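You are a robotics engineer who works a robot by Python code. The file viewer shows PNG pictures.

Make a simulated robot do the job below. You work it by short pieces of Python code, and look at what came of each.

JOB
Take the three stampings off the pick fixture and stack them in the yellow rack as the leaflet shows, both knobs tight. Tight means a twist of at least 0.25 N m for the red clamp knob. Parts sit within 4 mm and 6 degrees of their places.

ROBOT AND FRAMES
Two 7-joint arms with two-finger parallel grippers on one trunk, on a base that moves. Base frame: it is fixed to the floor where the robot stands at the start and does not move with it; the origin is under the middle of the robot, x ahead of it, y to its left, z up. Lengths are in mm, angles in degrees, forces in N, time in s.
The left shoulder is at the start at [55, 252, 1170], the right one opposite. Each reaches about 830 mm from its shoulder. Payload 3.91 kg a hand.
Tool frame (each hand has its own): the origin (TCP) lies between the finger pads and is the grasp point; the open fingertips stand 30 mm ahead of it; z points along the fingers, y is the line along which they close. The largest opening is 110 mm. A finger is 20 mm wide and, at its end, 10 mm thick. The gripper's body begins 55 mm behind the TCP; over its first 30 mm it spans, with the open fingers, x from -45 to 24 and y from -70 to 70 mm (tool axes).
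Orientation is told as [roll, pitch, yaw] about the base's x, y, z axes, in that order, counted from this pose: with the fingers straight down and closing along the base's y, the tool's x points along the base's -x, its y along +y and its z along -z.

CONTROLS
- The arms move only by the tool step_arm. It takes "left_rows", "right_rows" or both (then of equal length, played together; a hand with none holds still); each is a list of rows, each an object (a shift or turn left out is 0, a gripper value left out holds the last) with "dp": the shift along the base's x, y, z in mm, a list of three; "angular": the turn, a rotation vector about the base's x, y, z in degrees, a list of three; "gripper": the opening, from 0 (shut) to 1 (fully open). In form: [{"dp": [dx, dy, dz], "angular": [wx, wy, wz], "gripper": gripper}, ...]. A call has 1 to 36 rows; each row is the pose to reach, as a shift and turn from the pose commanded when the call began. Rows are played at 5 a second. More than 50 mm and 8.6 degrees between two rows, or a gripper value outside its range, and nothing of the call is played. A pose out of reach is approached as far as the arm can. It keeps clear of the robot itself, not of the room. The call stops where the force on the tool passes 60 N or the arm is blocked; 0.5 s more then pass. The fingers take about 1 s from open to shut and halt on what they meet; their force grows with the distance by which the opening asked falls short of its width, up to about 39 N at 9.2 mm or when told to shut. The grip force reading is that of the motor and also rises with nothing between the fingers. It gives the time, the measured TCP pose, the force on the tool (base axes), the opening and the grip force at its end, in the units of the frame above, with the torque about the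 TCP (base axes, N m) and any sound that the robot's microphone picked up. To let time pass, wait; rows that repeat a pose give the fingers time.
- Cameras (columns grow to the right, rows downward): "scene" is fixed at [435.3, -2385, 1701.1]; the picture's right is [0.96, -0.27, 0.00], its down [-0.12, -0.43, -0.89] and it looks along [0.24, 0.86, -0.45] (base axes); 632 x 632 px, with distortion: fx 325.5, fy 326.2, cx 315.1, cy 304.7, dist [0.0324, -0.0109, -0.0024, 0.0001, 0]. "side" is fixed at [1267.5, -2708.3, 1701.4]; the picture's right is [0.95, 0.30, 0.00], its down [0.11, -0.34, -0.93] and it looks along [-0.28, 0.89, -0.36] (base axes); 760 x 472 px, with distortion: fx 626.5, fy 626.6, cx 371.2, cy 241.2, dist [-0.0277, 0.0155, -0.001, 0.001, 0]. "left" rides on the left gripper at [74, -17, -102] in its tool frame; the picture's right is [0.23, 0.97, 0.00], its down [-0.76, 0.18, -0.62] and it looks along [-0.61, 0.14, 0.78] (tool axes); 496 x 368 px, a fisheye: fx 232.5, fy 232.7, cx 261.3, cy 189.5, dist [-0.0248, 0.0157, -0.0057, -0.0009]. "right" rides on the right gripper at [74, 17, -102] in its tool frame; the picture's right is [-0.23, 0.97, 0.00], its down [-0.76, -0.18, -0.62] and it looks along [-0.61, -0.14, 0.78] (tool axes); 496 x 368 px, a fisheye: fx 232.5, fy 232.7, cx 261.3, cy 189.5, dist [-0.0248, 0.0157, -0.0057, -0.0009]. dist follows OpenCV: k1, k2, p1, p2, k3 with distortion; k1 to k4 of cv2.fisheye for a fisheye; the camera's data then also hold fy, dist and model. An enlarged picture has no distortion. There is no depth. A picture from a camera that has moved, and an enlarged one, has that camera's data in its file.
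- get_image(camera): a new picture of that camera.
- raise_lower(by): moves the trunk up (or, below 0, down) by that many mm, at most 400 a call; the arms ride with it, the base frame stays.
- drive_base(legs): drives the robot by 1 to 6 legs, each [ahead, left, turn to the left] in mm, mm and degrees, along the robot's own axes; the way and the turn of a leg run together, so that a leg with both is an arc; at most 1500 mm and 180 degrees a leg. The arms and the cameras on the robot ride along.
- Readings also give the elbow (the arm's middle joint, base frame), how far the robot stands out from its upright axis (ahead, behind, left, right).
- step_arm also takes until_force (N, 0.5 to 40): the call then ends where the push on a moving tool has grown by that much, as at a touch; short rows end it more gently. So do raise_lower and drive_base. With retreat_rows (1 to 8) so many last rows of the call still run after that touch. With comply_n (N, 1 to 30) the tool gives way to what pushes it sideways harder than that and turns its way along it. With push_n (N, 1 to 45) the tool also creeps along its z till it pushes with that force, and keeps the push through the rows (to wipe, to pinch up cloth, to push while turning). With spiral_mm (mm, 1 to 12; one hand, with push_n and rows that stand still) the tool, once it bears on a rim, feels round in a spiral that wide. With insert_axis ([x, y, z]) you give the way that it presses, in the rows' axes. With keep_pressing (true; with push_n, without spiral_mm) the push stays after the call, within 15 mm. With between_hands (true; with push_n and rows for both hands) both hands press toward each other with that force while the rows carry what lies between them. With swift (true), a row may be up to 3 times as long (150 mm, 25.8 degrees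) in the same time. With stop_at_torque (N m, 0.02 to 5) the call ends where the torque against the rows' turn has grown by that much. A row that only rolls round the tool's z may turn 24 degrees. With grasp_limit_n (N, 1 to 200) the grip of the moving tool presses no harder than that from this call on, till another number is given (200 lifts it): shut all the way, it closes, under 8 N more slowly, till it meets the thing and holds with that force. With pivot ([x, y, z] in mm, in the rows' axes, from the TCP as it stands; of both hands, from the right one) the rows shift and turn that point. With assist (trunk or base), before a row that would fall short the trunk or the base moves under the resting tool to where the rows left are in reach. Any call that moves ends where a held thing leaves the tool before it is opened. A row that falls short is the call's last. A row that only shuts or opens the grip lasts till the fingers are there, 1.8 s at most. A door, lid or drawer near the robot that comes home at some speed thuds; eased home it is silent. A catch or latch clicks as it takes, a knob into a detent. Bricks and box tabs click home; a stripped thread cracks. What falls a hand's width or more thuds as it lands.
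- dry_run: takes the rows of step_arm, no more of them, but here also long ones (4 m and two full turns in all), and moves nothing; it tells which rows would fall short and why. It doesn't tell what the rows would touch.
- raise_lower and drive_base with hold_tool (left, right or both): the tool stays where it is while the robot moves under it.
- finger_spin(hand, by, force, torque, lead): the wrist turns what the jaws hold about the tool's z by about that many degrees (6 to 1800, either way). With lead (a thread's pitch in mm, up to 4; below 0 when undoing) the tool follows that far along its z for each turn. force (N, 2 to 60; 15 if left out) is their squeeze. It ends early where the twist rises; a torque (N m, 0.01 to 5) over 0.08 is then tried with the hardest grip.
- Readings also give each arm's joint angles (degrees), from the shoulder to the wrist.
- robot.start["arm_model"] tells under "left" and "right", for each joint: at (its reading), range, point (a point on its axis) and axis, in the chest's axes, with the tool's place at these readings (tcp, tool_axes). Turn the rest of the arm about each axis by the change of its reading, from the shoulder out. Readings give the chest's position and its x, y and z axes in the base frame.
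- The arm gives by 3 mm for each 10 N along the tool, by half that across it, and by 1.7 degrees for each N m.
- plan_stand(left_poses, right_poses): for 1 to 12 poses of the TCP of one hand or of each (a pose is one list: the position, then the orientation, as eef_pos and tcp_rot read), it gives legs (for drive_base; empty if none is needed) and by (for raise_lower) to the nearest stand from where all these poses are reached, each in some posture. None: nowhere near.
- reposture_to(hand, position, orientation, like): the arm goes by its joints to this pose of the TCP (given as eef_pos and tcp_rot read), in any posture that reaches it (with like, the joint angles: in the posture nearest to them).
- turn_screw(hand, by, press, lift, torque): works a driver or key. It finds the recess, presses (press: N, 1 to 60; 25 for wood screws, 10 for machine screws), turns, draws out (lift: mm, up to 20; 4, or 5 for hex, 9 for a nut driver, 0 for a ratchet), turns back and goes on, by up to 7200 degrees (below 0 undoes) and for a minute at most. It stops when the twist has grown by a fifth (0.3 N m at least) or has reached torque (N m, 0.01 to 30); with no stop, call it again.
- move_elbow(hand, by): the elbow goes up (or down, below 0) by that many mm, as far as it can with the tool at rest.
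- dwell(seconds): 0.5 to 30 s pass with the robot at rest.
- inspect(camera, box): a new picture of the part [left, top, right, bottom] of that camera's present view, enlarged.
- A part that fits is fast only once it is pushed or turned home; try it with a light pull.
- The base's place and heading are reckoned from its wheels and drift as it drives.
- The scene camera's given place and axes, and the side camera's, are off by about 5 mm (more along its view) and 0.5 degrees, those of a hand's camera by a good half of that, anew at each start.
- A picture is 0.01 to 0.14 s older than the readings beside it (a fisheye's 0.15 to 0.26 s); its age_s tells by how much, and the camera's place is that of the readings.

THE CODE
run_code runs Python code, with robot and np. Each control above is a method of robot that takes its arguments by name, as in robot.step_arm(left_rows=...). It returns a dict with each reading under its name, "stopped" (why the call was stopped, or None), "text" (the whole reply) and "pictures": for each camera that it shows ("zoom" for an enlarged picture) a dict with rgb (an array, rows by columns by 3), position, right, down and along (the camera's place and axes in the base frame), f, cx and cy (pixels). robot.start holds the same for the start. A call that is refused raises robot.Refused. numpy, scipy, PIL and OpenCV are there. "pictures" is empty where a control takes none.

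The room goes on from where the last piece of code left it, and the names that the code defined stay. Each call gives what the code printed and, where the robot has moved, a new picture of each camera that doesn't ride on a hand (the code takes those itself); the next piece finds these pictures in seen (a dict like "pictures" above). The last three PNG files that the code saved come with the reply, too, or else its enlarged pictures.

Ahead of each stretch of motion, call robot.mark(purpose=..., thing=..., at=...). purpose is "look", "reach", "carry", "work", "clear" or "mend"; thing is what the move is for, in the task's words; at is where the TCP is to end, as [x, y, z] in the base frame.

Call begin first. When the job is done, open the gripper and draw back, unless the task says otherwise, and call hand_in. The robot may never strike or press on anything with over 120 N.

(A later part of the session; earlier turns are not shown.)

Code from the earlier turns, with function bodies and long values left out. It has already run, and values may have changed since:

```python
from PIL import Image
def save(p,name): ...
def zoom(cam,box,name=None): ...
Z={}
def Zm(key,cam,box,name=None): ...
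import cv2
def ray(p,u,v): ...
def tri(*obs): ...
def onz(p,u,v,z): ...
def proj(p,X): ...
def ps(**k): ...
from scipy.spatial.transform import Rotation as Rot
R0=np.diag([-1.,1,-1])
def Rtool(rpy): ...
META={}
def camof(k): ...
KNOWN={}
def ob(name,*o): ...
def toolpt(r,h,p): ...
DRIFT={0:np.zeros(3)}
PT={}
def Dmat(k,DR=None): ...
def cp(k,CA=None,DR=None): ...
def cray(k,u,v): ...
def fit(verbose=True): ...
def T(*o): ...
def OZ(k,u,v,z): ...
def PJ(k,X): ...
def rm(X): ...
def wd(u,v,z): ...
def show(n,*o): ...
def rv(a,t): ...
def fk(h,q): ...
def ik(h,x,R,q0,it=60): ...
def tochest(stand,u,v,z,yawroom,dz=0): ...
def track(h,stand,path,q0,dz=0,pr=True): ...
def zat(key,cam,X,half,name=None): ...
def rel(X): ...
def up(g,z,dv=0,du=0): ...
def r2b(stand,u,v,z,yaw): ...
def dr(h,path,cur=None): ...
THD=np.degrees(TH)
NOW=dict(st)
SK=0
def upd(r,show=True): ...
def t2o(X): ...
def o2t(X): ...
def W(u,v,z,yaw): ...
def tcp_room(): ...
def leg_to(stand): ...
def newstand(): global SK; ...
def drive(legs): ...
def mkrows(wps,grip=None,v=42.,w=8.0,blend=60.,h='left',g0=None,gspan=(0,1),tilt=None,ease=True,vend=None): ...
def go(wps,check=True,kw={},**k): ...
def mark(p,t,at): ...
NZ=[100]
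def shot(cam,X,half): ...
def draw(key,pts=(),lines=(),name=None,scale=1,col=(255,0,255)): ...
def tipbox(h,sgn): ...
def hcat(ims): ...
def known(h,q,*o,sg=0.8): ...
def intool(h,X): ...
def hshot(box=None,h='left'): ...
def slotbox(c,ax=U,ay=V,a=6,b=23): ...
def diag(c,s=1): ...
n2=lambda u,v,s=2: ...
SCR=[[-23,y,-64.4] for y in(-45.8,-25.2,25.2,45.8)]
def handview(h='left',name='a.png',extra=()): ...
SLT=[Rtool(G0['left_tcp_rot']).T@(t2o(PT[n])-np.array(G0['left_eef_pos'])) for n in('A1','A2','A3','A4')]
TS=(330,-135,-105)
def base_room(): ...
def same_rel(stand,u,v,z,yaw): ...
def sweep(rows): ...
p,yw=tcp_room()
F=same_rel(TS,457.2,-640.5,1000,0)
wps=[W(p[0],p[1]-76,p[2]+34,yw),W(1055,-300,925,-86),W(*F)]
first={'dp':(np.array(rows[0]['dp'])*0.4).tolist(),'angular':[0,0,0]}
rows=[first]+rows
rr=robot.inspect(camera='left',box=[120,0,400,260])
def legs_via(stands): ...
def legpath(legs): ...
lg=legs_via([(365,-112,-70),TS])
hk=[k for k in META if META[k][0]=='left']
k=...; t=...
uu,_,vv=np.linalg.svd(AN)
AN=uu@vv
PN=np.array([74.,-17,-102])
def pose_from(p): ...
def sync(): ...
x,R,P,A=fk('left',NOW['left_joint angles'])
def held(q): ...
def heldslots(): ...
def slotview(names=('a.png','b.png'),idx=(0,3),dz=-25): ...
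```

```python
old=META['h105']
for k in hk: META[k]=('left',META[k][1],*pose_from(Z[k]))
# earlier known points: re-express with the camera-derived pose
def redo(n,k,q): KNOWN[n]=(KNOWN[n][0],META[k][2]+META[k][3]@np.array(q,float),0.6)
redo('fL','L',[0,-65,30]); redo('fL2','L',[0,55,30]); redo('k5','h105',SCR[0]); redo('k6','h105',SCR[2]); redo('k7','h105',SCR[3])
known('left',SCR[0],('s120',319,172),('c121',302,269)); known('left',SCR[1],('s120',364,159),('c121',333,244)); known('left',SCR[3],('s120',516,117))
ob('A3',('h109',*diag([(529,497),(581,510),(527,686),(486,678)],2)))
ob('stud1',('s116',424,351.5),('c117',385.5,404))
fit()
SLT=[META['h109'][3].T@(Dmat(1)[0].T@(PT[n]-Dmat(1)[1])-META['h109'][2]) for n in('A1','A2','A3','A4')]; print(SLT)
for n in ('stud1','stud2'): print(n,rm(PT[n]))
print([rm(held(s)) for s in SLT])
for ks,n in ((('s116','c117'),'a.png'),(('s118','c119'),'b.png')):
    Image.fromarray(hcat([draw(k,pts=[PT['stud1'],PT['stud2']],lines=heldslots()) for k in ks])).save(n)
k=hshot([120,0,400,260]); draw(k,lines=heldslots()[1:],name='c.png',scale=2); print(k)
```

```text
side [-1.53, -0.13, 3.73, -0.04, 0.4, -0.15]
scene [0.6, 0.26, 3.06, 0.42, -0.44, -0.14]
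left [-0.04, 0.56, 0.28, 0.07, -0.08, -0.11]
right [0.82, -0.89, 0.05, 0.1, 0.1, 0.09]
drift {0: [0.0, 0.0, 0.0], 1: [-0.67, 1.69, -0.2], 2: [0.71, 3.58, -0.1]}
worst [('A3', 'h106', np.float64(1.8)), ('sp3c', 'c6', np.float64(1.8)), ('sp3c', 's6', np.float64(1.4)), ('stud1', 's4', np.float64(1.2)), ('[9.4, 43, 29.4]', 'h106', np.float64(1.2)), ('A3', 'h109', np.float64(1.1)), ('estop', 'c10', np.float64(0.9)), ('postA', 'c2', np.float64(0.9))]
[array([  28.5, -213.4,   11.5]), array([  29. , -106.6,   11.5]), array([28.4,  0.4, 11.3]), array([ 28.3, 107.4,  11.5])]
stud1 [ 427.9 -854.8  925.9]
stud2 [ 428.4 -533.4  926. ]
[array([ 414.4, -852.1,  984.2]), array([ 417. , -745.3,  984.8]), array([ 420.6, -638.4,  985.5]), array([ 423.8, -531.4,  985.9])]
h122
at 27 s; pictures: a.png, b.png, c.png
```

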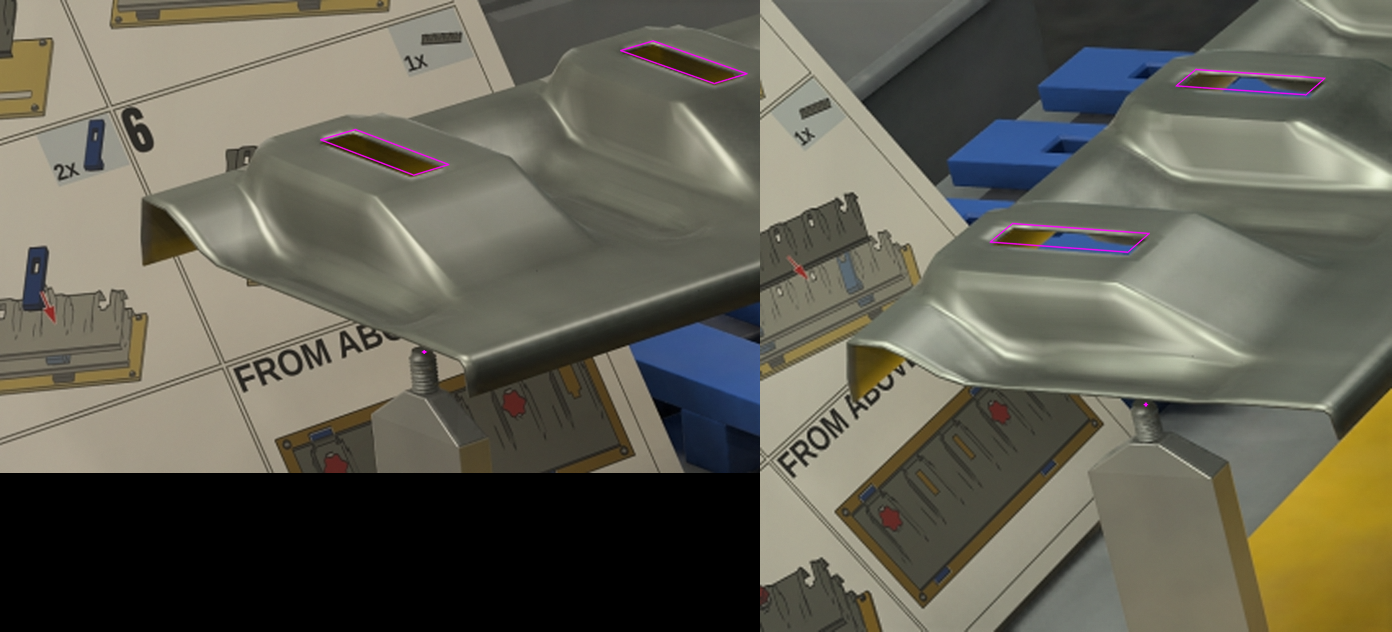

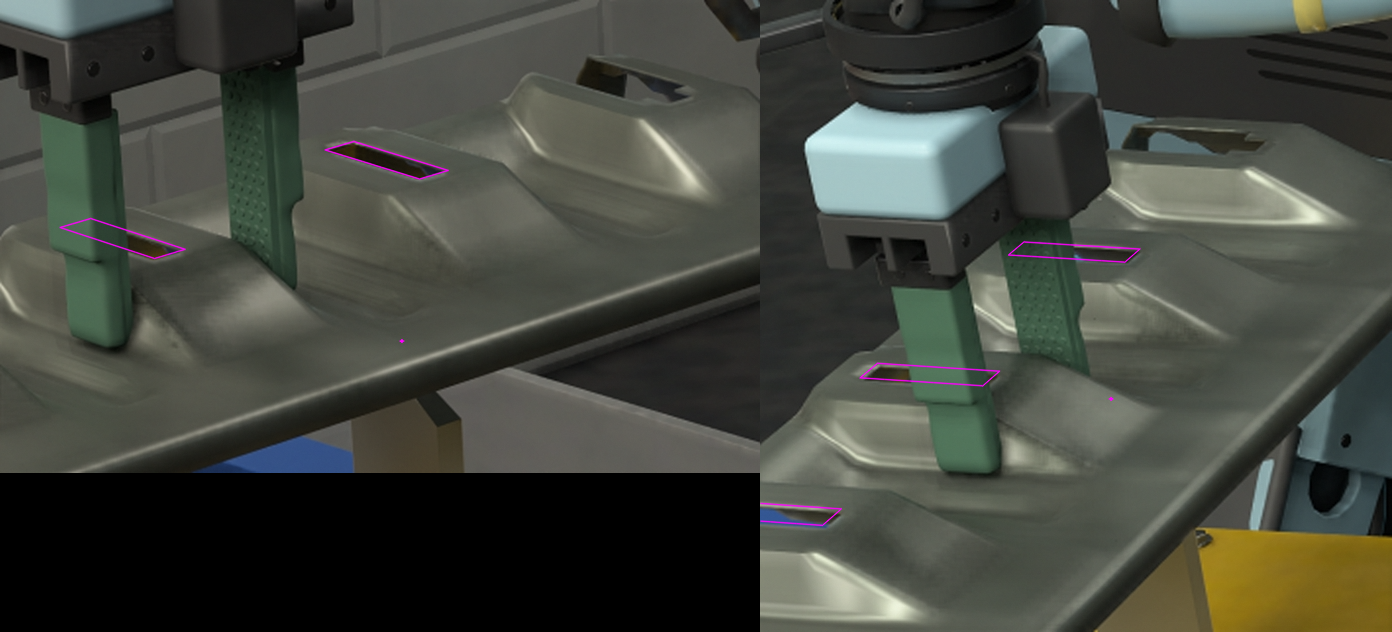

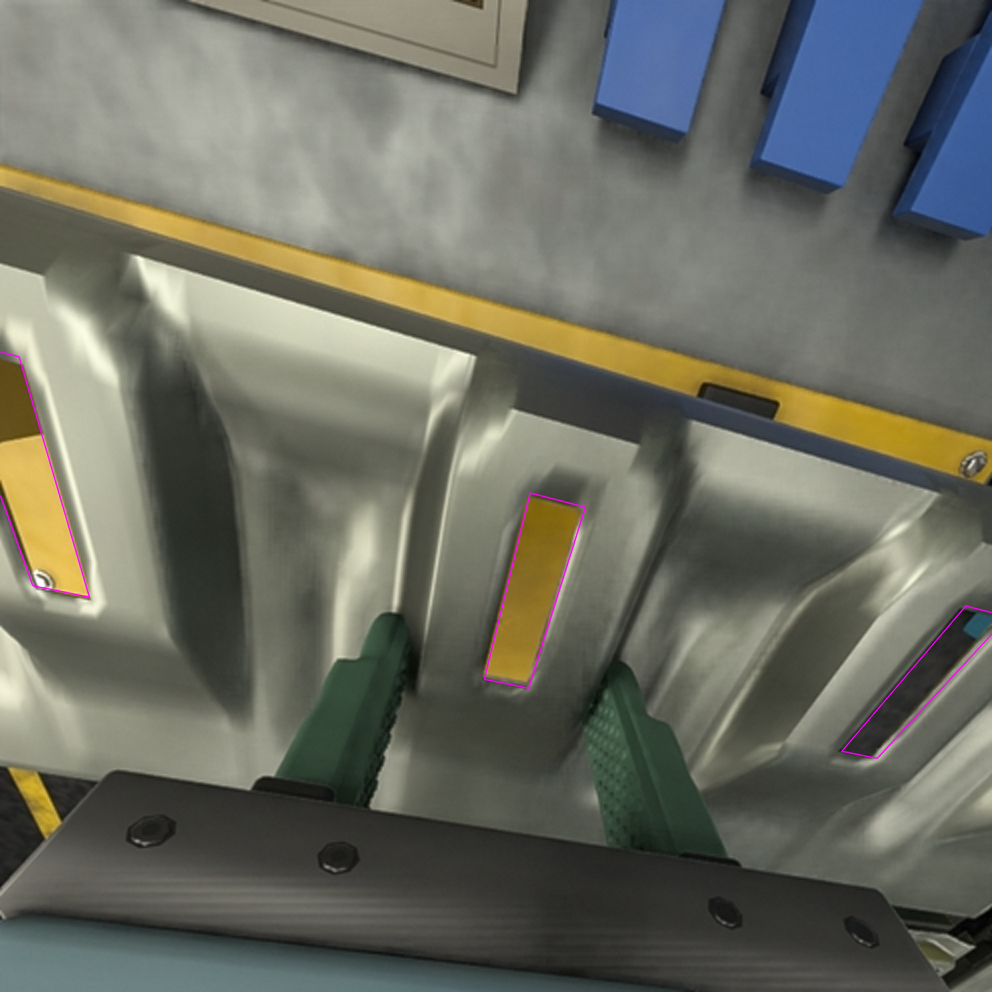

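```python
def hshot(box=None,h='left'):
    NZ[0]+=1; key='h%d'%NZ[0]
    Z[key]=robot.get_image(camera=h)['pictures'][h] if box is None else robot.inspect(camera=h,box=box)['pictures']['zoom']
    META[key]=(h,SK,*pose_from(Z[key])); return key
def rackpose(zslot,d=(0,0)):
    a,b=rm(PT['stud1']),rm(PT['stud2']); m=(a+b)/2; s=(SLT[0]+SLT[3])/2; e=SLT[3]-SLT[0]
    yaw=np.degrees(np.arctan2(b[1]-a[1],b[0]-a[0])-np.arctan2(e[1],-e[0]))
    o=Rtool([0,0,yaw])@s; return (m[0]-o[0]+d[0],m[1]-o[1]+d[1],zslot+s[2],yaw)
P=rackpose(931); print(P)
mark('carry','first stamping',W(*rackpose(826)))
r=go([W(P[0],P[1],P[2]+25,P[3]),W(*P)],v=18,blend=15); sync()
print([rm(held(s)) for s in SLT],tcp_room(),NOW['left_tcp_rot'])
def slotview(idx=(0,3),names=('a.png','b.png'),hs=14,hc=10):
    out=[]
    for i,n in zip(idx,names):
        X=held(SLT[i]); ks=(shot('side',X,hs),shot('scene',X,hc)); out.append(ks)
        Image.fromarray(hcat([draw(k,pts=[PT['stud1'],PT['stud2']]+[p for b in heldslots() for p in b[:4]]) for k in ks])).save(n)
    print(out); return out
slotview()
u,v=PJ(hshot(),held(SLT[3]))[0]; print(u,v); k=hshot([int(u-45),int(v-45),int(u+45),int(v+45)]); draw(k,pts=[PT['stud2']]+heldslots()[3][:4],name='c.png',scale=1.5); print(k)
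```

```text
(np.float64(456.64007929759146), np.float64(-641.1257825872867), np.float64(942.5040408610681), np.float64(-0.06267134423006987))
6 rows
t 28.7 stop None pos [191.9, -766.2, 943.3] rot [0.1, -0.1, -21.4] F [0.1, 0.4, -6.8] T [0.01, -0.08, 0.0] w 53.9 g 38.4 q [100.4, 54.9, -81.0, 114.1, 82.9, -91.7, 164.9]
   left joints allow a turn about the tool's z of: [330.0, 0.0] | stops so far: 1
[array([ 427.1, -853.6,  932.2]), array([ 427. , -746.8,  932.5]), array([ 427.9, -639.9,  933. ]), array([ 428.3, -532.8,  933.1])] (array([ 456.3, -640.3,  944.3]), np.float64(-0.18253685147914211)) [0.14606591190763596, -0.06686863904932669, -21.383729498512576]
[('s123', 'c124'), ('s125', 'c126')]
419.7609357449703 169.61467188742688
h128
at 29 s; pictures: scene, side, a.png, b.png, c.png
```

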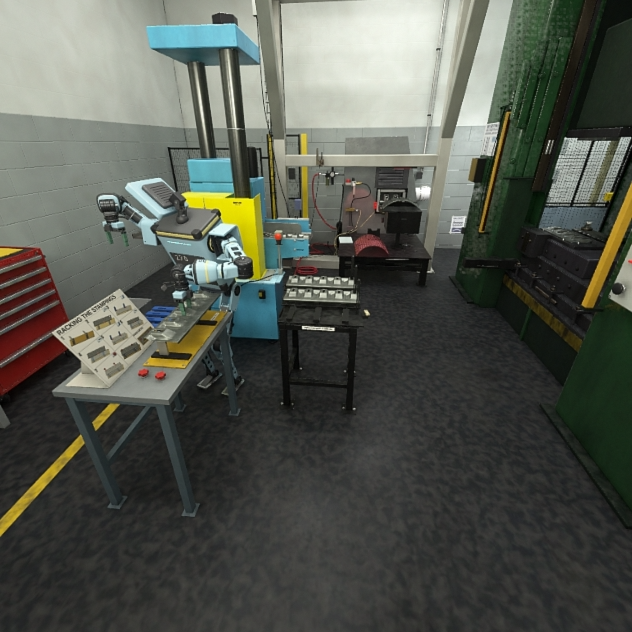

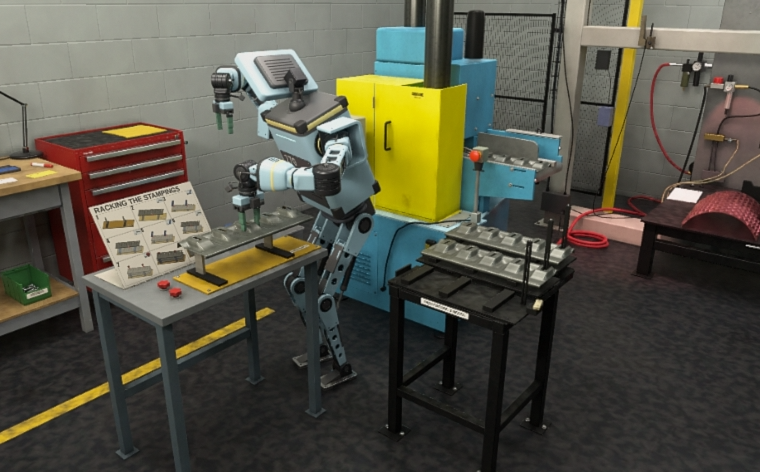

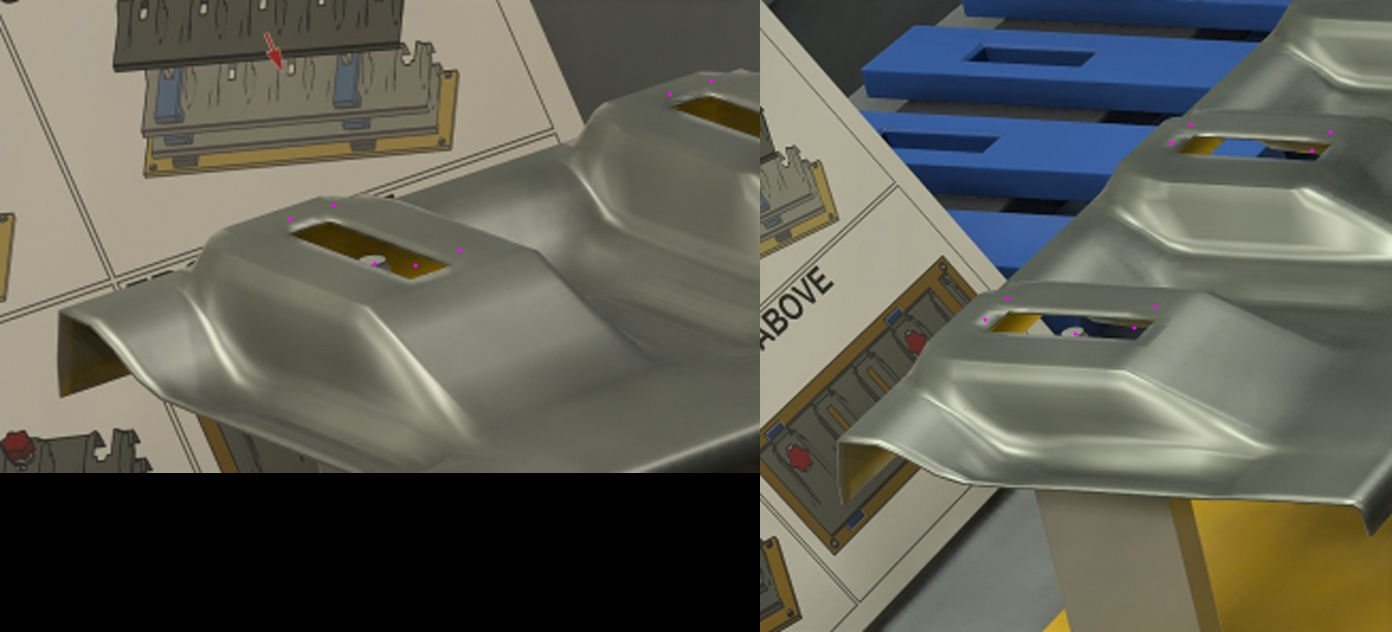

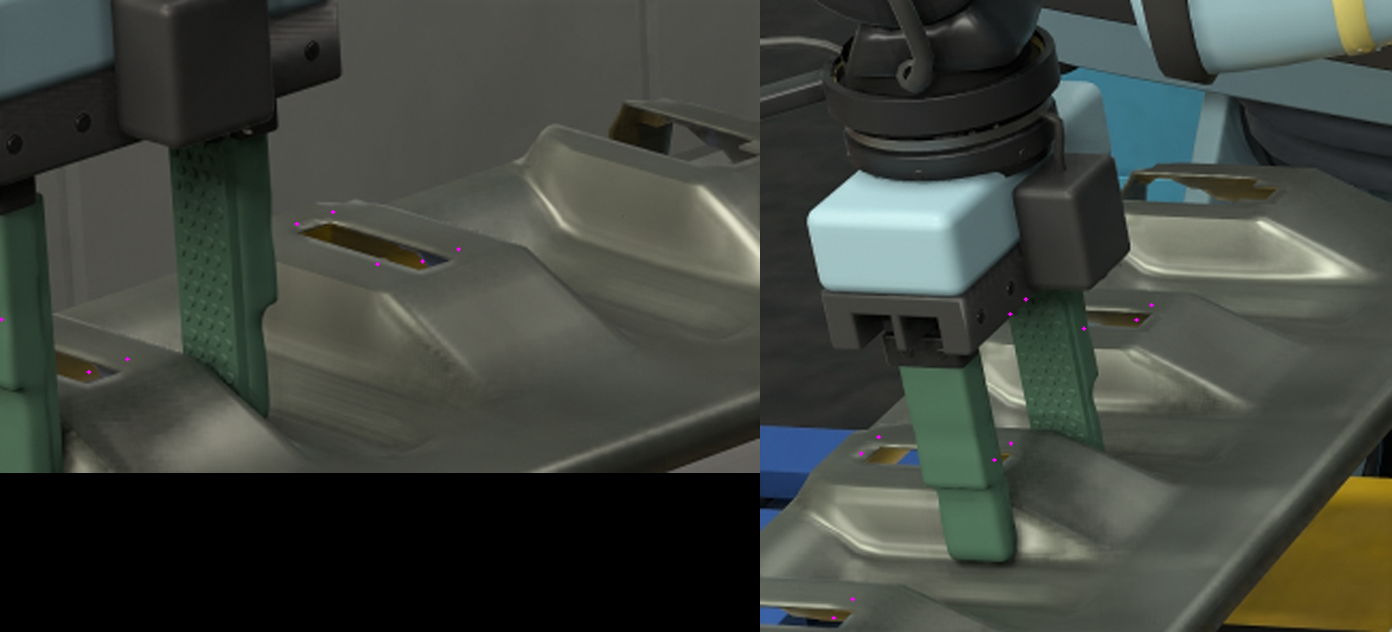

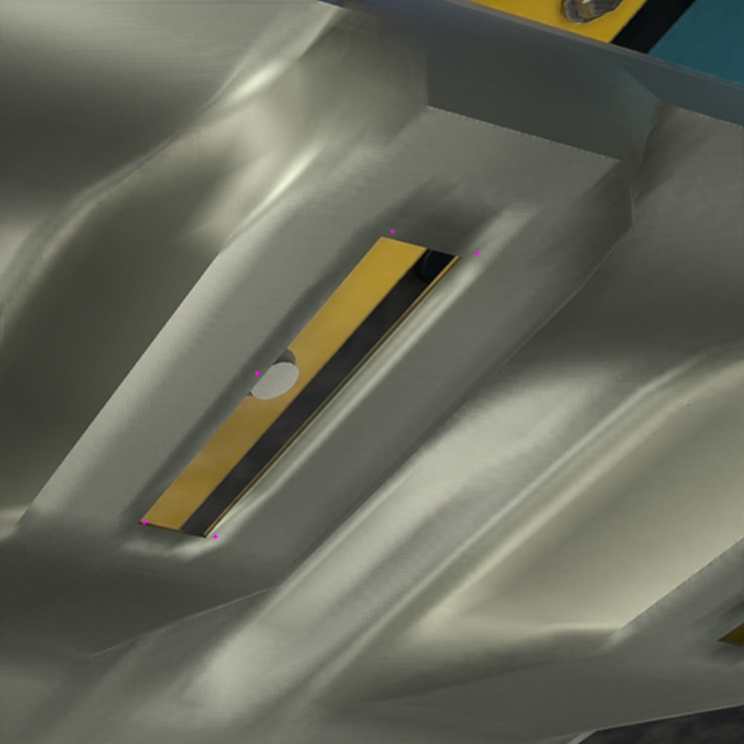

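```python
c1s=[(291,234),(329,221),(451,265),(413,279)]; c1c=[(228,333),(246,311),(395,316),(378,338)]
for a,b in zip(c1s,c1c): X,e=T(('s123',*a),('c124',*b)); print(rm(X),e)
X1,e=T(('s123',*diag(c1s)),('c124',*diag(c1c))); print('slot1',rm(X1),e,'stud1',rm(PT['stud1']))
X,e=T(('s123',372.5,260),('c124',313,331)); print('stud1 top',rm(X),e)
X,e=T(('s125',435,266),('c126',385,320)); print('slot4 front',rm(X),e)
for z in (928,929,930): print(z,rm(OZ('s125',*diag([(299,234),(332,222),(451,261),(420,271)]),z)))
for a,b,q in [((14,144),(221,316),SCR[0]),((82,123),(251,288),SCR[1])]:
    X,e=T(('s125',*a),('c126',*b)); print('screw',rm(X),rm(held(q)),e)
# hand camera: slot 4 plane from its size, and the stud relative to it
k='h128'; t,Rt=META[k][2:]; R,tt=Dmat(SK)
def tool_on_z(k,u,v,z):
    o,d=ray(cp(k),u,v); R,tt=Dmat(META[k][1]); t,Rt=META[k][2:]; o=Rt.T@(R.T@(o-tt)-t); d=Rt.T@R.T@d; return o+d*(z-o[2])/d[2]
cs=[(382,236),(460,256),(206,538),(139,521)]
for z in (11.5,13): print(z,[tool_on_z(k,*n2(*c,1.5),z) for c in cs])
for z in (14,15,16,17): print('stud',z,tool_on_z(k,*n2(274,381,1.5),z))
```

```text
[ 404.7 -860.3  928.5] [0.4, 0.4]
[ 403.8 -849.   928.7] [0.1, 0.1]
[ 451.5 -851.1  930.6] [0.5, 0.5]
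[ 452.2 -862.2  930.3] [0.1, 0.1]
slot1 [ 428.4 -856.   929.8] [0.1, 0.1] stud1 [ 427.9 -854.8  925.9]
stud1 top [ 427.5 -855.   926.8] [0.2, 0.2]
slot4 front [ 453.1 -536.4  931.7] [0.2, 0.2]
928 [ 424.1 -528.7  928. ]
929 [ 426.4 -530.7  929. ]
930 [ 428.6 -532.7  930. ]
screw [ 480.5 -687.8 1007. ] [ 479.1 -686.4 1008.6] [0.0, 0.0]
screw [ 480.7 -667.5 1007.1] [ 479.1 -665.8 1008.7] [0.0, 0.0]
11.5 [array([ 50.5, 100.8,  11.5]), array([ 50.5, 111.9,  11.5]), array([  4.7, 112.4,  11.5]), array([  5.3, 100.6,  11.5])]
13 [array([ 50.2, 102.3,  13. ]), array([ 50.2, 113.6,  13. ]), array([  3.8, 114.1,  13. ]), array([  4.4, 102.2,  13. ])]
stud 14 [ 29.3 105.3  14. ]
stud 15 [ 29.  106.4  15. ]
stud 16 [ 28.6 107.4  16. ]
stud 17 [ 28.2 108.5  17. ]
at 29 s; pictures: none, as the robot has not moved
```

```python
def down(duv,steps,uf=5,dyaw=0,**kw):
    d=Dmat(SK)[0].T@wd(duv[0],duv[1],0); zs=np.cumsum(steps)
    rows=[{'dp':[float(d[0]),float(d[1]),float(-z)],'angular':[0,0,float(dyaw)]} for z in zs]
    return upd(robot.step_arm(left_rows=rows,until_force=uf,**kw))
r=down((-0.6,1.0),[0.5,1.5]+[2]*11+[3,4]+[5]*13+[3,2]+[2]*6)
sync(); print([rm(held(s)) for s in SLT])
slotview(hs=45,hc=28)
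```

```text
t 35.8 stop stopped in row 33 (left hand): the force on the tool changed by as much as was asked; the commanded pose now lies on the row's line, as far along as the tool got pos [192.0, -764.9, 842.3] rot [0.0, 0.0, -21.5] F [1.0, 0.1, -6.7] T [-0.15, 0.04, -0.01] w 53.9 g 39.1 q [90.4, 52.8, -85.9, 109.1, 72.3, -81.4, 163.6]
   left joints allow a turn about the tool's z of: [340.0, -10.0] | stops so far: 1 | stopped in row 33 (left hand): the force on the tool changed by as much as was asked; the commanded pose now lies on the row's line, as far along as the tool got
[array([ 425.6, -853.5,  831.9]), array([ 425.5, -746.7,  831.9]), array([ 426.5, -639.7,  832. ]), array([ 427. , -532.7,  831.8])]
[('s129', 'c130'), ('s131', 'c132')]
at 36 s; pictures: scene, side, a.png, b.png
```

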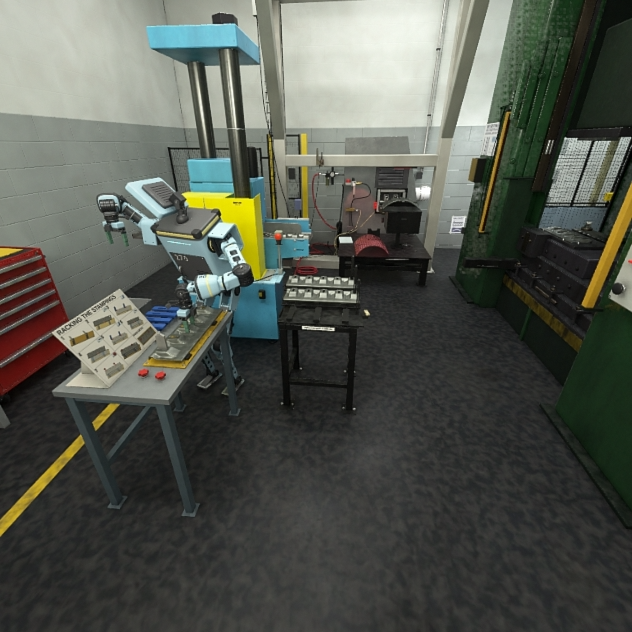

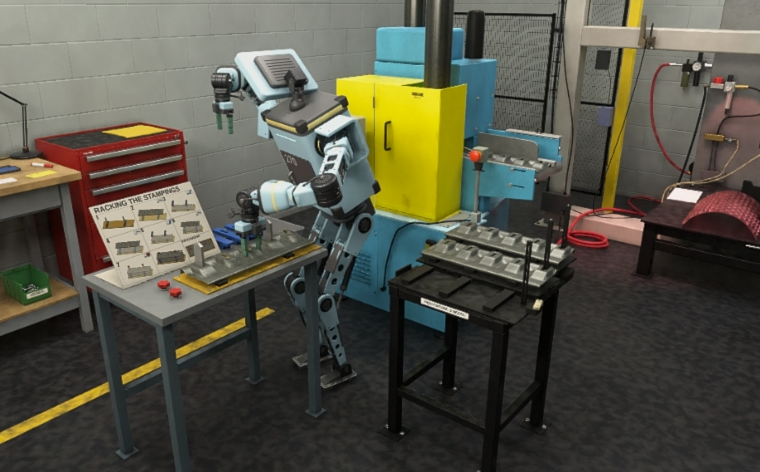

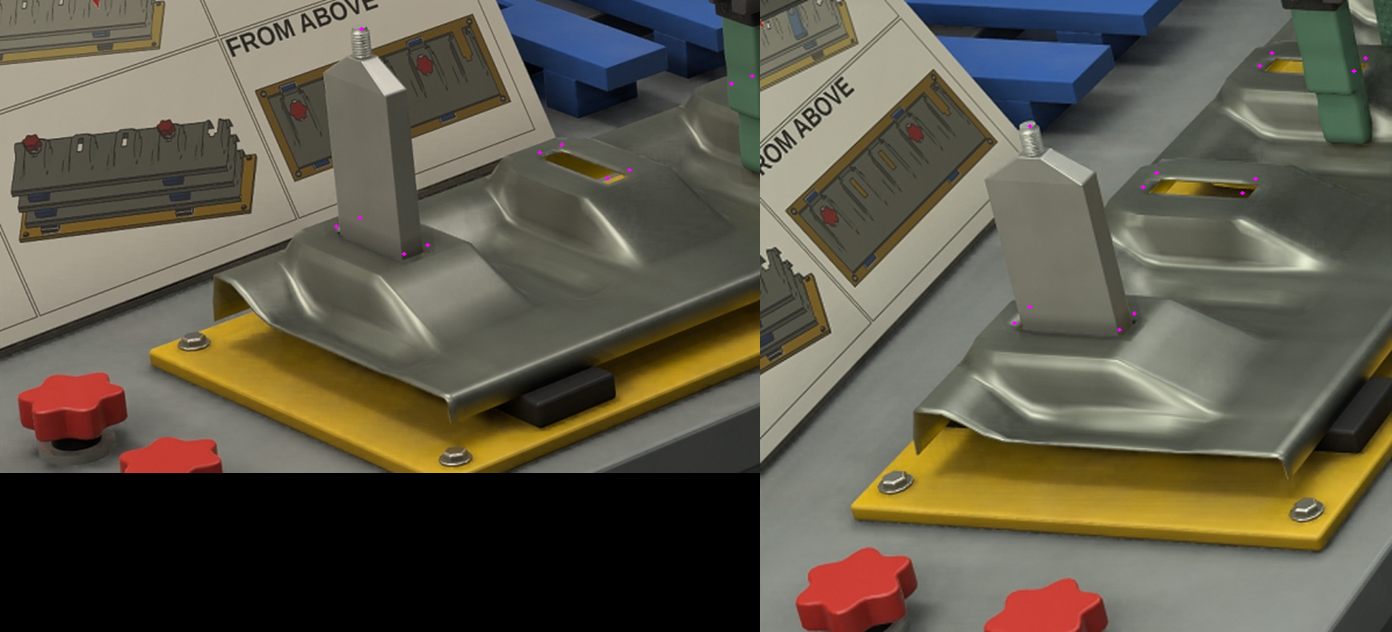

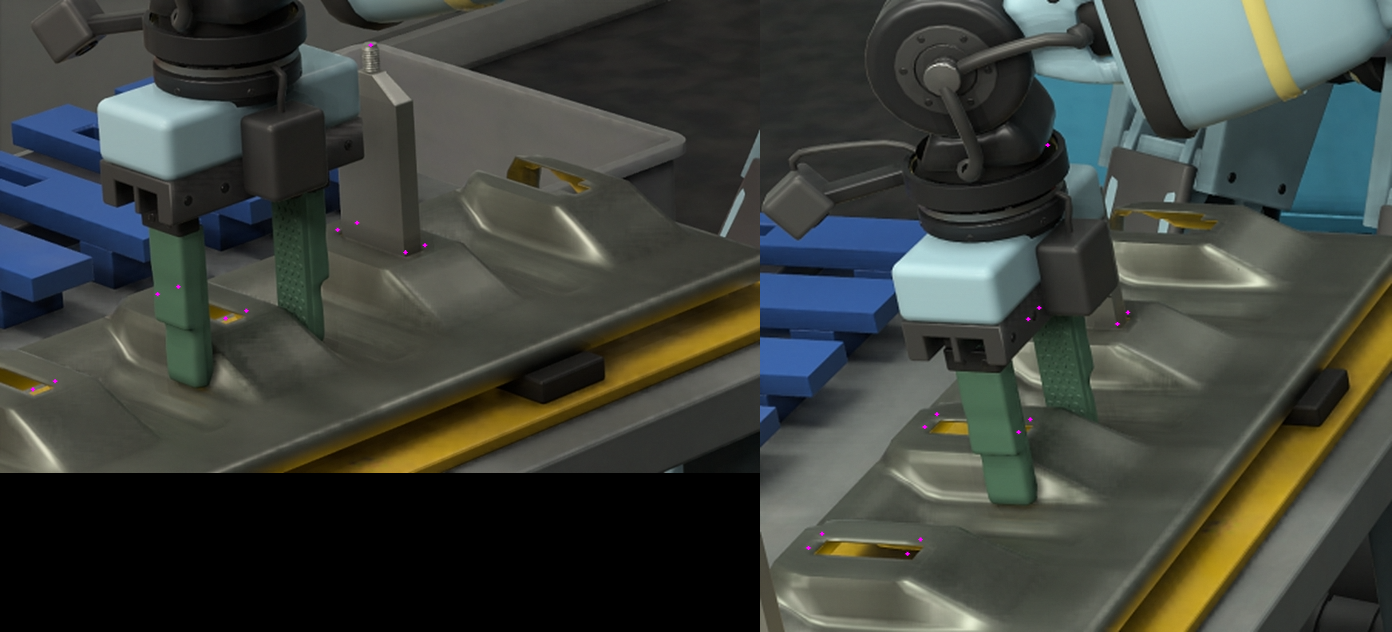

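```python
for n,(k,u,v) in {'sp1 FL':('h122',595,105),'sp1 FR':('h122',685,133),'sp2 FL':('h122',753,160),'sp2 FR':('h122',843,188),'sp3 FL':('h122',894,212),'sp3 FR':('h122',990,238)}.items(): print(n,rm(OZ(k,*n2(u,v),812)))
print('leaflet corner',rm(OZ('h122',*n2(518,94),783)))
for n in('sp4s','sp3s','sp3a','sp4a','sp3c','sp2c'): print(n,rm(PT[n]))
for n,a in {'sp4 BL':(345,121),'sp4 BR':(410,99),'sp3 BL':(216,163),'sp3 BR':(284,140),'sp3 FL':(514,263),'sp3 FR':(582,237),'sp2 BL':(83,204),'sp2 BR':(154,182),'sp2 FL':(380,309),'sp2 FR':(452,282),'sp1 FL':(241,359),'sp1 FR':(316,330),'s3a':(293,172),'s3b':(319,164),'s3c':(392,190),'s3d':(365,199),'s2a':(160,216),'s2b':(186,207),'s2c':(260,234),'s2d':(233,243)}.items(): print(n,rm(OZ('s6',*a,811.5)))
for n,a in {'sp4 BL':(163,212),'sp4 BR':(203,179),'sp4 FL':(518,222),'sp4 FR':(552,197),'sp3 FL':(448,288),'sp3 FR':(486,258),'sp2 FL':(378,361),'sp2 FR':(416,325),'sp1 FL':(301,434),'sp1 FR':(343,396)}.items(): print('c',n,rm(OZ('c6',*a,811.5)))
print('foot',[rm(OZ('s6',*a,781)) for a in [(207,419),(280,394),(166,404),(344,370),(414,345),(477,322),(545,298)]])
k=hshot([150,0,496,120]); print(k); draw(k,name='a.png',scale=2)
k=shot('side',wd(230,-520,810),36); k2=shot('scene',wd(230,-520,810),24); Image.fromarray(hcat([draw(k),draw(k2)])).save('b.png'); print(k,k2)
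```

```text
sp1 FL [ 301.2 -634.   812. ]
sp1 FR [ 300.8 -599.1  812. ]
sp2 FL [ 301.8 -570.9  812. ]
sp2 FR [ 301.4 -532.8  812. ]
sp3 FL [ 303.1 -508.8  812. ]
sp3 FR [ 301.7 -465.4  812. ]
leaflet corner [ 297.3 -662.7  783. ]
sp4s [ 182.1 -422.3  811.5]
sp3s [ 179.6 -485.3  810.9]
sp3a [ 122.2 -502.4  810.3]
sp4a [ 123.1 -436.7  810.7]
sp3c [ 303.1 -503.7  812.1]
sp2c [ 303.6 -570.7  812.1]
sp4 BL [ 124.4 -437.8  811.5]
sp4 BR [ 123.5 -402.7  811.5]
sp3 BL [ 124.5 -504.2  811.5]
sp3 BR [ 123.6 -468.8  811.5]
sp3 FL [ 304.4 -505.1  811.5]
sp3 FR [ 302.7 -468.9  811.5]
sp2 BL [ 122.4 -568.5  811.5]
sp2 BR [ 123.4 -534.4  811.5]
sp2 FL [ 303.2 -570.6  811.5]
sp2 FR [ 301.9 -534.1  811.5]
sp1 FL [ 304.  -637.6  811.5]
sp1 FR [ 301.9 -600.4  811.5]
s3a [ 156.7 -491.6  811.5]
s3b [ 157.3 -478.7  811.5]
s3c [ 203.7 -480.4  811.5]
s3d [ 203.6 -494.1  811.5]
s2a [ 156.9 -558.1  811.5]
s2b [ 156.5 -545.   811.5]
s2c [ 203.3 -546.3  811.5]
s2d [ 203.2 -559.5  811.5]
c sp4 BL [ 125.  -438.8  811.5]
c sp4 BR [ 125.  -403.1  811.5]
c sp4 FL [ 301.  -431.5  811.5]
c sp4 FR [ 305.1 -404.4  811.5]
c sp3 FL [ 300.1 -499.1  811.5]
c sp3 FR [ 303.4 -468.6  811.5]
c sp2 FL [ 302.4 -568.7  811.5]
c sp2 FR [ 302.8 -534.8  811.5]
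c sp1 FL [ 301.5 -634.2  811.5]
c sp1 FR [ 302.8 -600.6  811.5]
foot [array([ 279.5, -636.7,  781. ]), array([ 280.5, -602.9,  781. ]), array([ 255.4, -636.7,  781. ]), array([ 279.7, -571.2,  781. ]), array([ 279.9, -536.8,  781. ]), array([ 279.7, -504.8,  781. ]), array([ 280.1, -470.3,  781. ])]
h133
s134 c135
at 36 s; pictures: a.png, b.png
```

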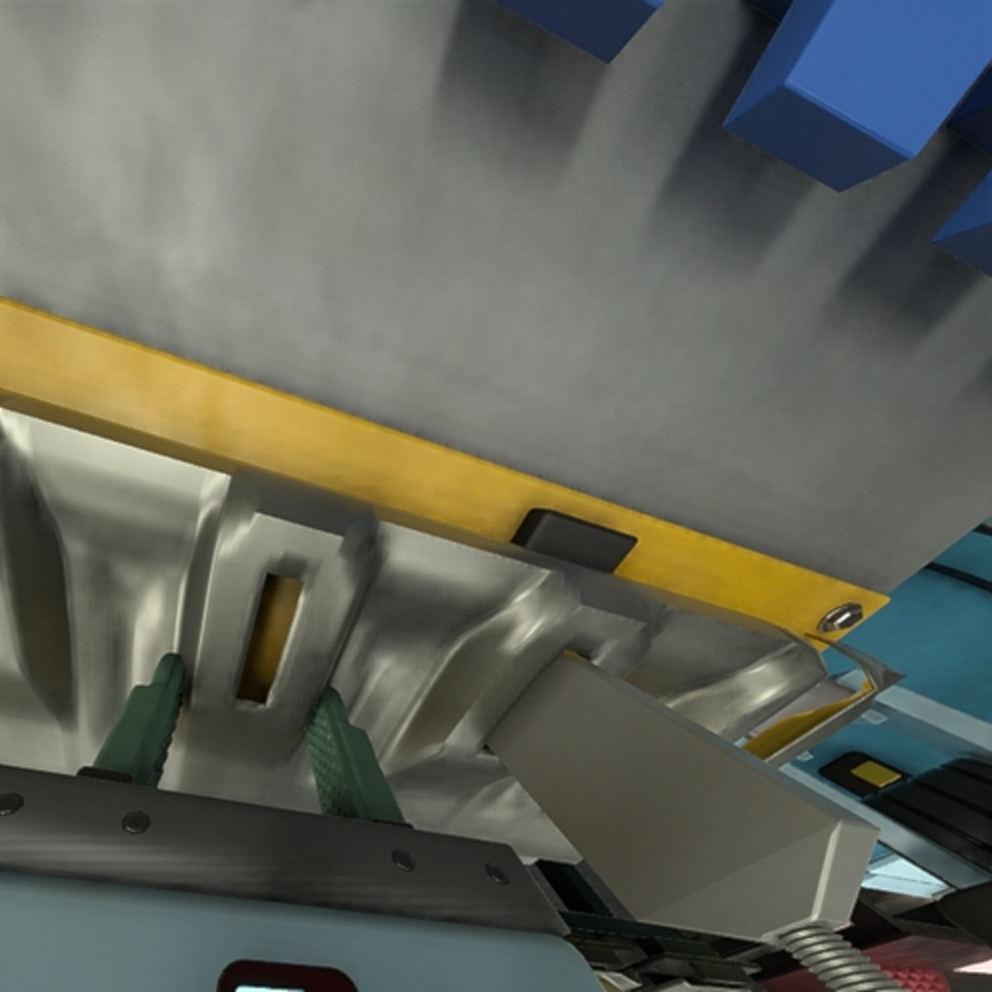

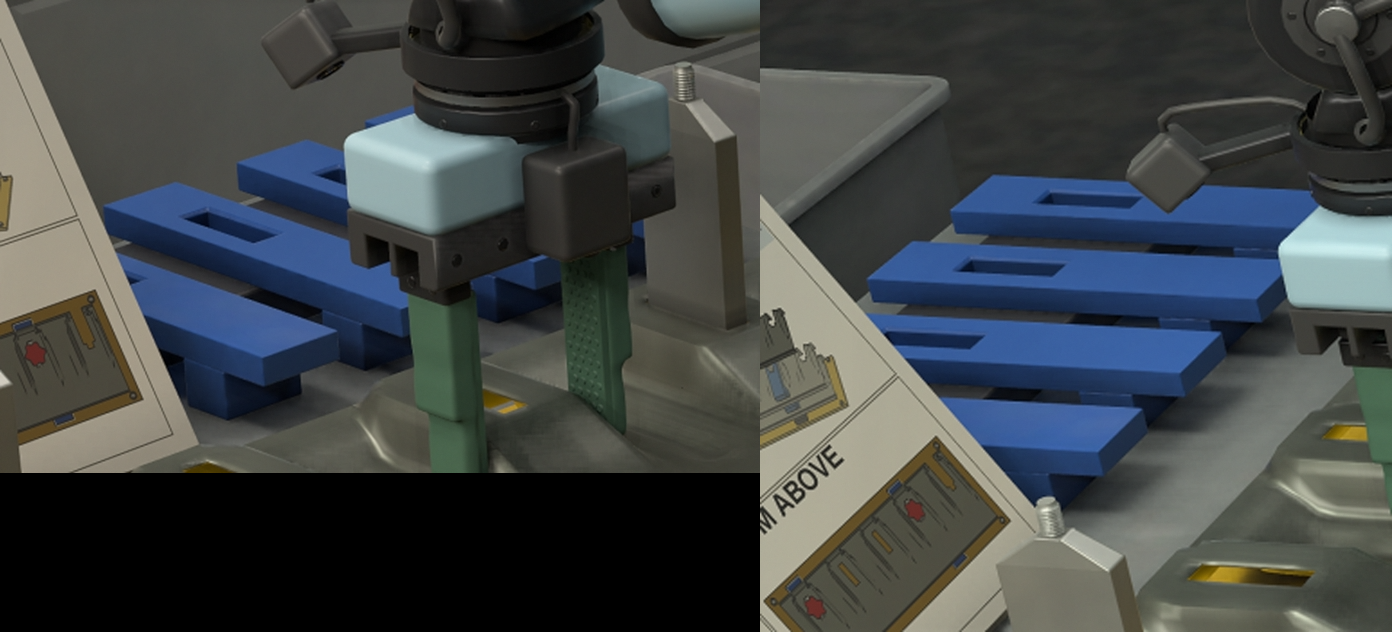

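```python
mark('clear','first stamping',W(457,-640,900,0))
r=upd(robot.step_arm(left_rows=[{'dp':[0,0,-1.5]},{'dp':[0,0,-2],'gripper':0.56},{'dp':[0,0,-2],'gripper':0.64}]))
SPV=[-617.9,-552.1,-486.3,-420.5]; SU=278; SZ=826
mark('reach','first spacer',W(SU,SPV[0],SZ,-180))
p,yw=tcp_room()
r=go([W(p[0],p[1],905,yw),W(380,-625,935,-90),W(SU+8,SPV[0]+3,915,-178),W(SU,SPV[0],868,-180)],grip=50/110,g0=0.64,gspan=(0.25,0.8),blend=[25,40,25],w=8.3)
def spacerbox(v,z=811.5,u=180): 
    return [[wd(u+a,v+b,z) for a,b in((-56.5,-17.5),(122.5,-17.5),(122.5,17.5),(-56.5,17.5),(-56.5,-17.5))],[wd(u+a,v+b,z) for a,b in((-23.5,-6.5),(23.5,-6.5),(23.5,6.5),(-23.5,6.5),(-23.5,-6.5))]]
sync(); print(tcp_room())
k=hshot([120,0,400,260]); print(k); draw(k,lines=sum([spacerbox(v) for v in SPV[:3]],[]),name='a.png',scale=2)
handview(name='b.png')
```

```text
t 37.2 stop None pos [191.0, -764.9, 841.6] rot [0.1, 0.0, -21.5] F [-1.3, -1.1, 0.7] T [-0.02, 0.0, 0.02] w 70.7 g 0.0 q [90.1, 52.7, -85.9, 109.0, 72.2, -81.2, 163.6]
   left joints allow a turn about the tool's z of: [340.0, -10.0] | stops so far: 1
26 rows
t 42.9 stop None pos [33.4, -681.4, 867.7] rot [0.0, 0.1, 158.8] F [-0.2, 0.6, -0.1] T [0.01, 0.01, 0.02] w 50.0 g 0.2 q [100.4, 25.1, -93.0, 96.4, 77.5, -83.1, -1.0]
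   left joints allow a turn about the tool's z of: [170.0, -190.0] | stops so far: 1
(array([ 278.3, -618.3,  869.2]), np.float64(179.98220303709047))
h136
('s137', 'c138')
at 43 s; pictures: scene, side, a.png, b.png
```

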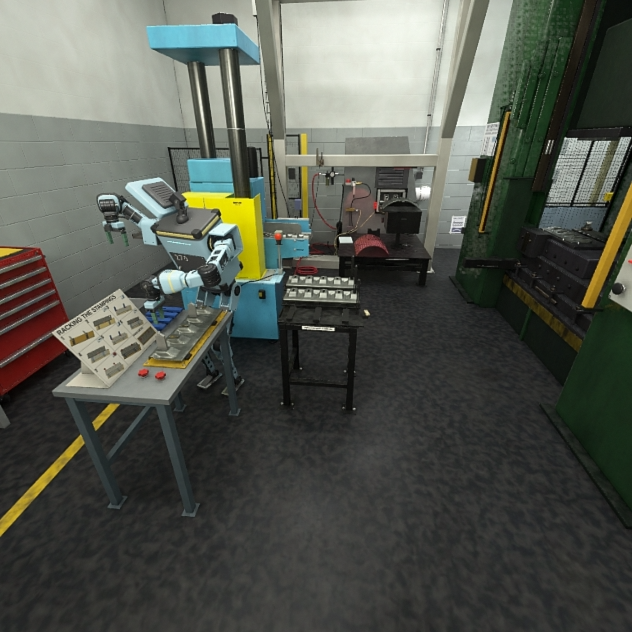

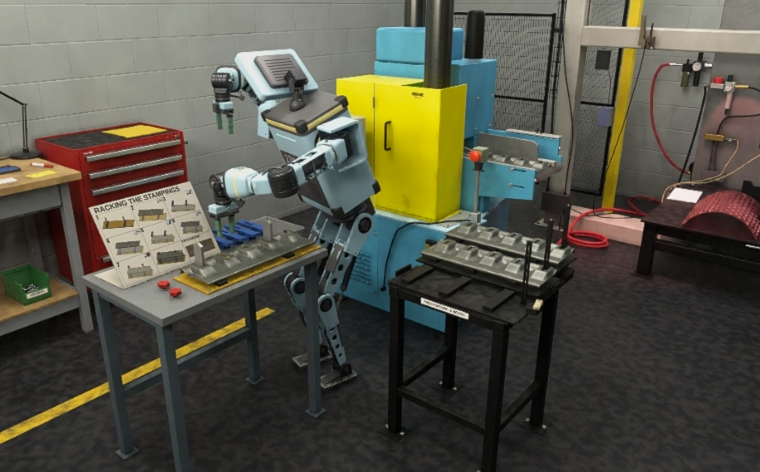

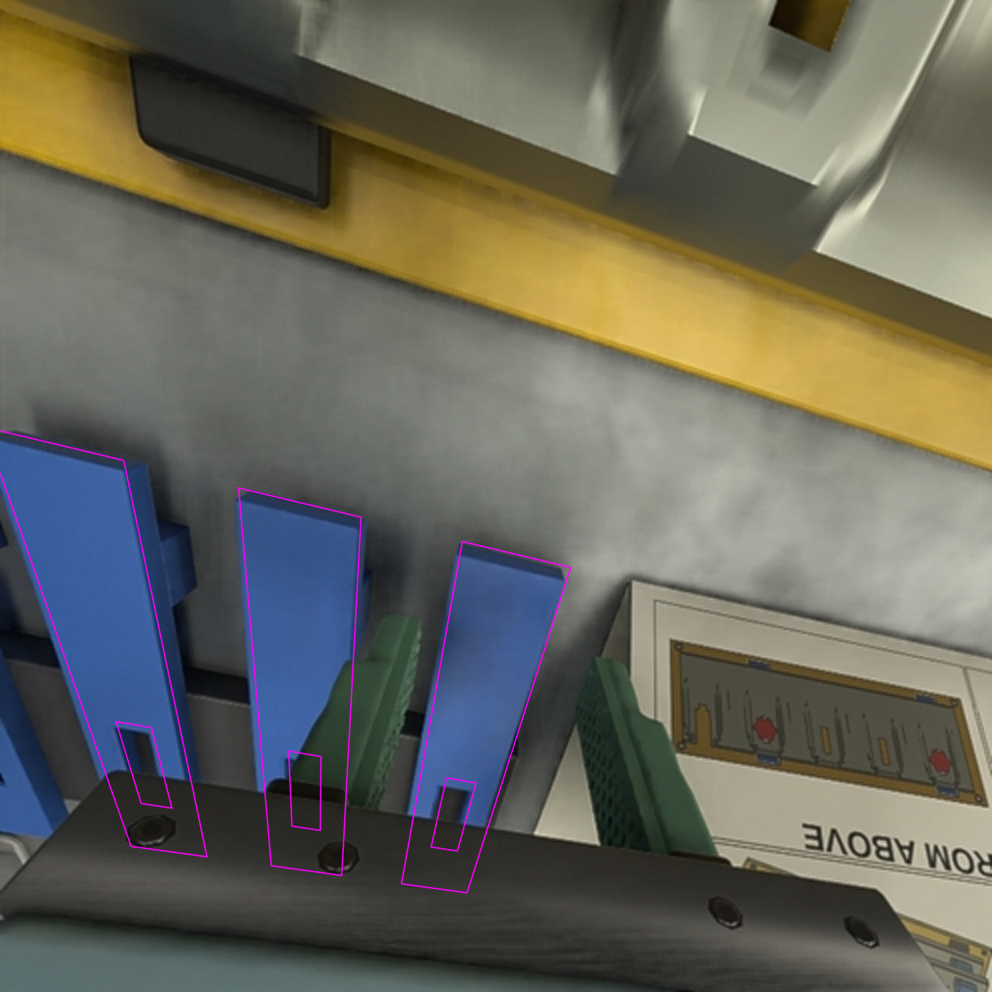

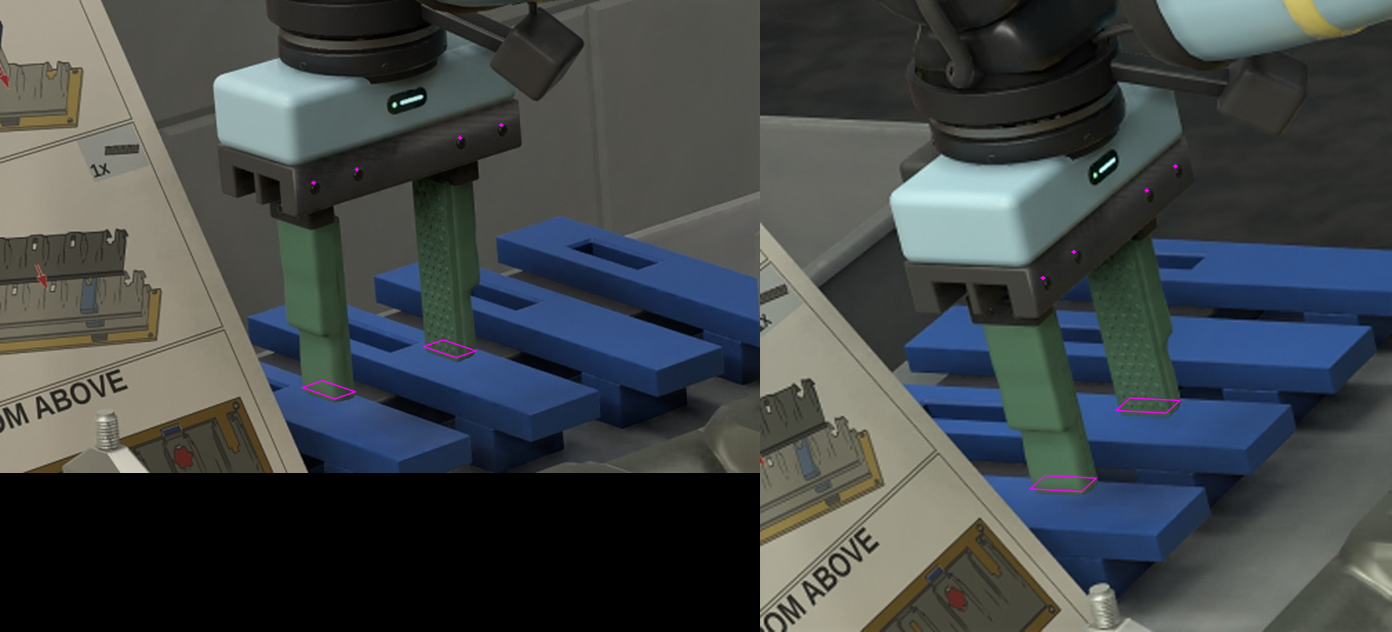

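```python
u,v=PJ(hshot(),wd(270,-740,830))[0]; k=hshot([int(u-75),int(v-60),int(u+75),int(v+60)]); Image.fromarray(cv2.resize(Z[k]['rgb'][::-1,::-1],None,fx=2,fy=2,interpolation=cv2.INTER_CUBIC)).save('a.png')
RD={}
def upd2(r):
    upd(r); 
def sync():
    t,Rt=pose_from(robot.get_image(camera='left')['pictures']['left'])
    key=NOW['time']
    if RD.get('t')!=key: RD.update(t=key,p=np.array(NOW['left_eef_pos']),R=Rtool(NOW['left_tcp_rot']))
    NOW['left_eef_pos']=((t+RD['p'])/2).tolist()
    Rm=Rot.from_matrix([Rt,RD['R']]).mean().as_matrix(); NOW['left_tcp_rot']=Rot.from_matrix(Rm@R0.T).as_euler('xyz',degrees=True).tolist()
rows=[{'dp':[0,0,-z]} for z in (5,15,27,36,41.5)]
r=upd(robot.step_arm(left_rows=rows,until_force=5))
if not r['stopped']:
    r=upd(robot.step_arm(left_rows=[{'gripper':0.0}])); sync(); print(tcp_room())
    k=hshot([120,0,400,260]); print(k); draw(k,lines=sum([spacerbox(v) for v in SPV[:2]],[]),name='b.png',scale=2)
    handview(name='c.png')
```

```text
t 44.9 stop None pos [32.7, -681.1, 827.5] rot [0.0, 0.0, 158.8] F [0.1, 0.6, -0.3] T [0.01, -0.02, 0.02] w 50.0 g 0.0 q [96.5, 24.0, -94.6, 93.2, 73.9, -79.8, -2.2]
   left joints allow a turn about the tool's z of: [170.0, -180.0] | stops so far: 1
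t 45.9 stop None pos [32.8, -680.9, 827.5] rot [0.1, 0.1, 158.7] F [0.8, 0.2, -0.1] T [0.02, -0.04, -0.03] w 35.7 g 39.1 q [96.5, 24.0, -94.6, 93.2, 74.0, -79.8, -2.2]
   left joints allow a turn about the tool's z of: [170.0, -180.0] | stops so far: 1
(array([ 277.3, -618.5,  827.4]), np.float64(179.9294041913182))
h141
('s142', 'c143')
at 46 s; pictures: scene, side, a.png, b.png, c.png
```

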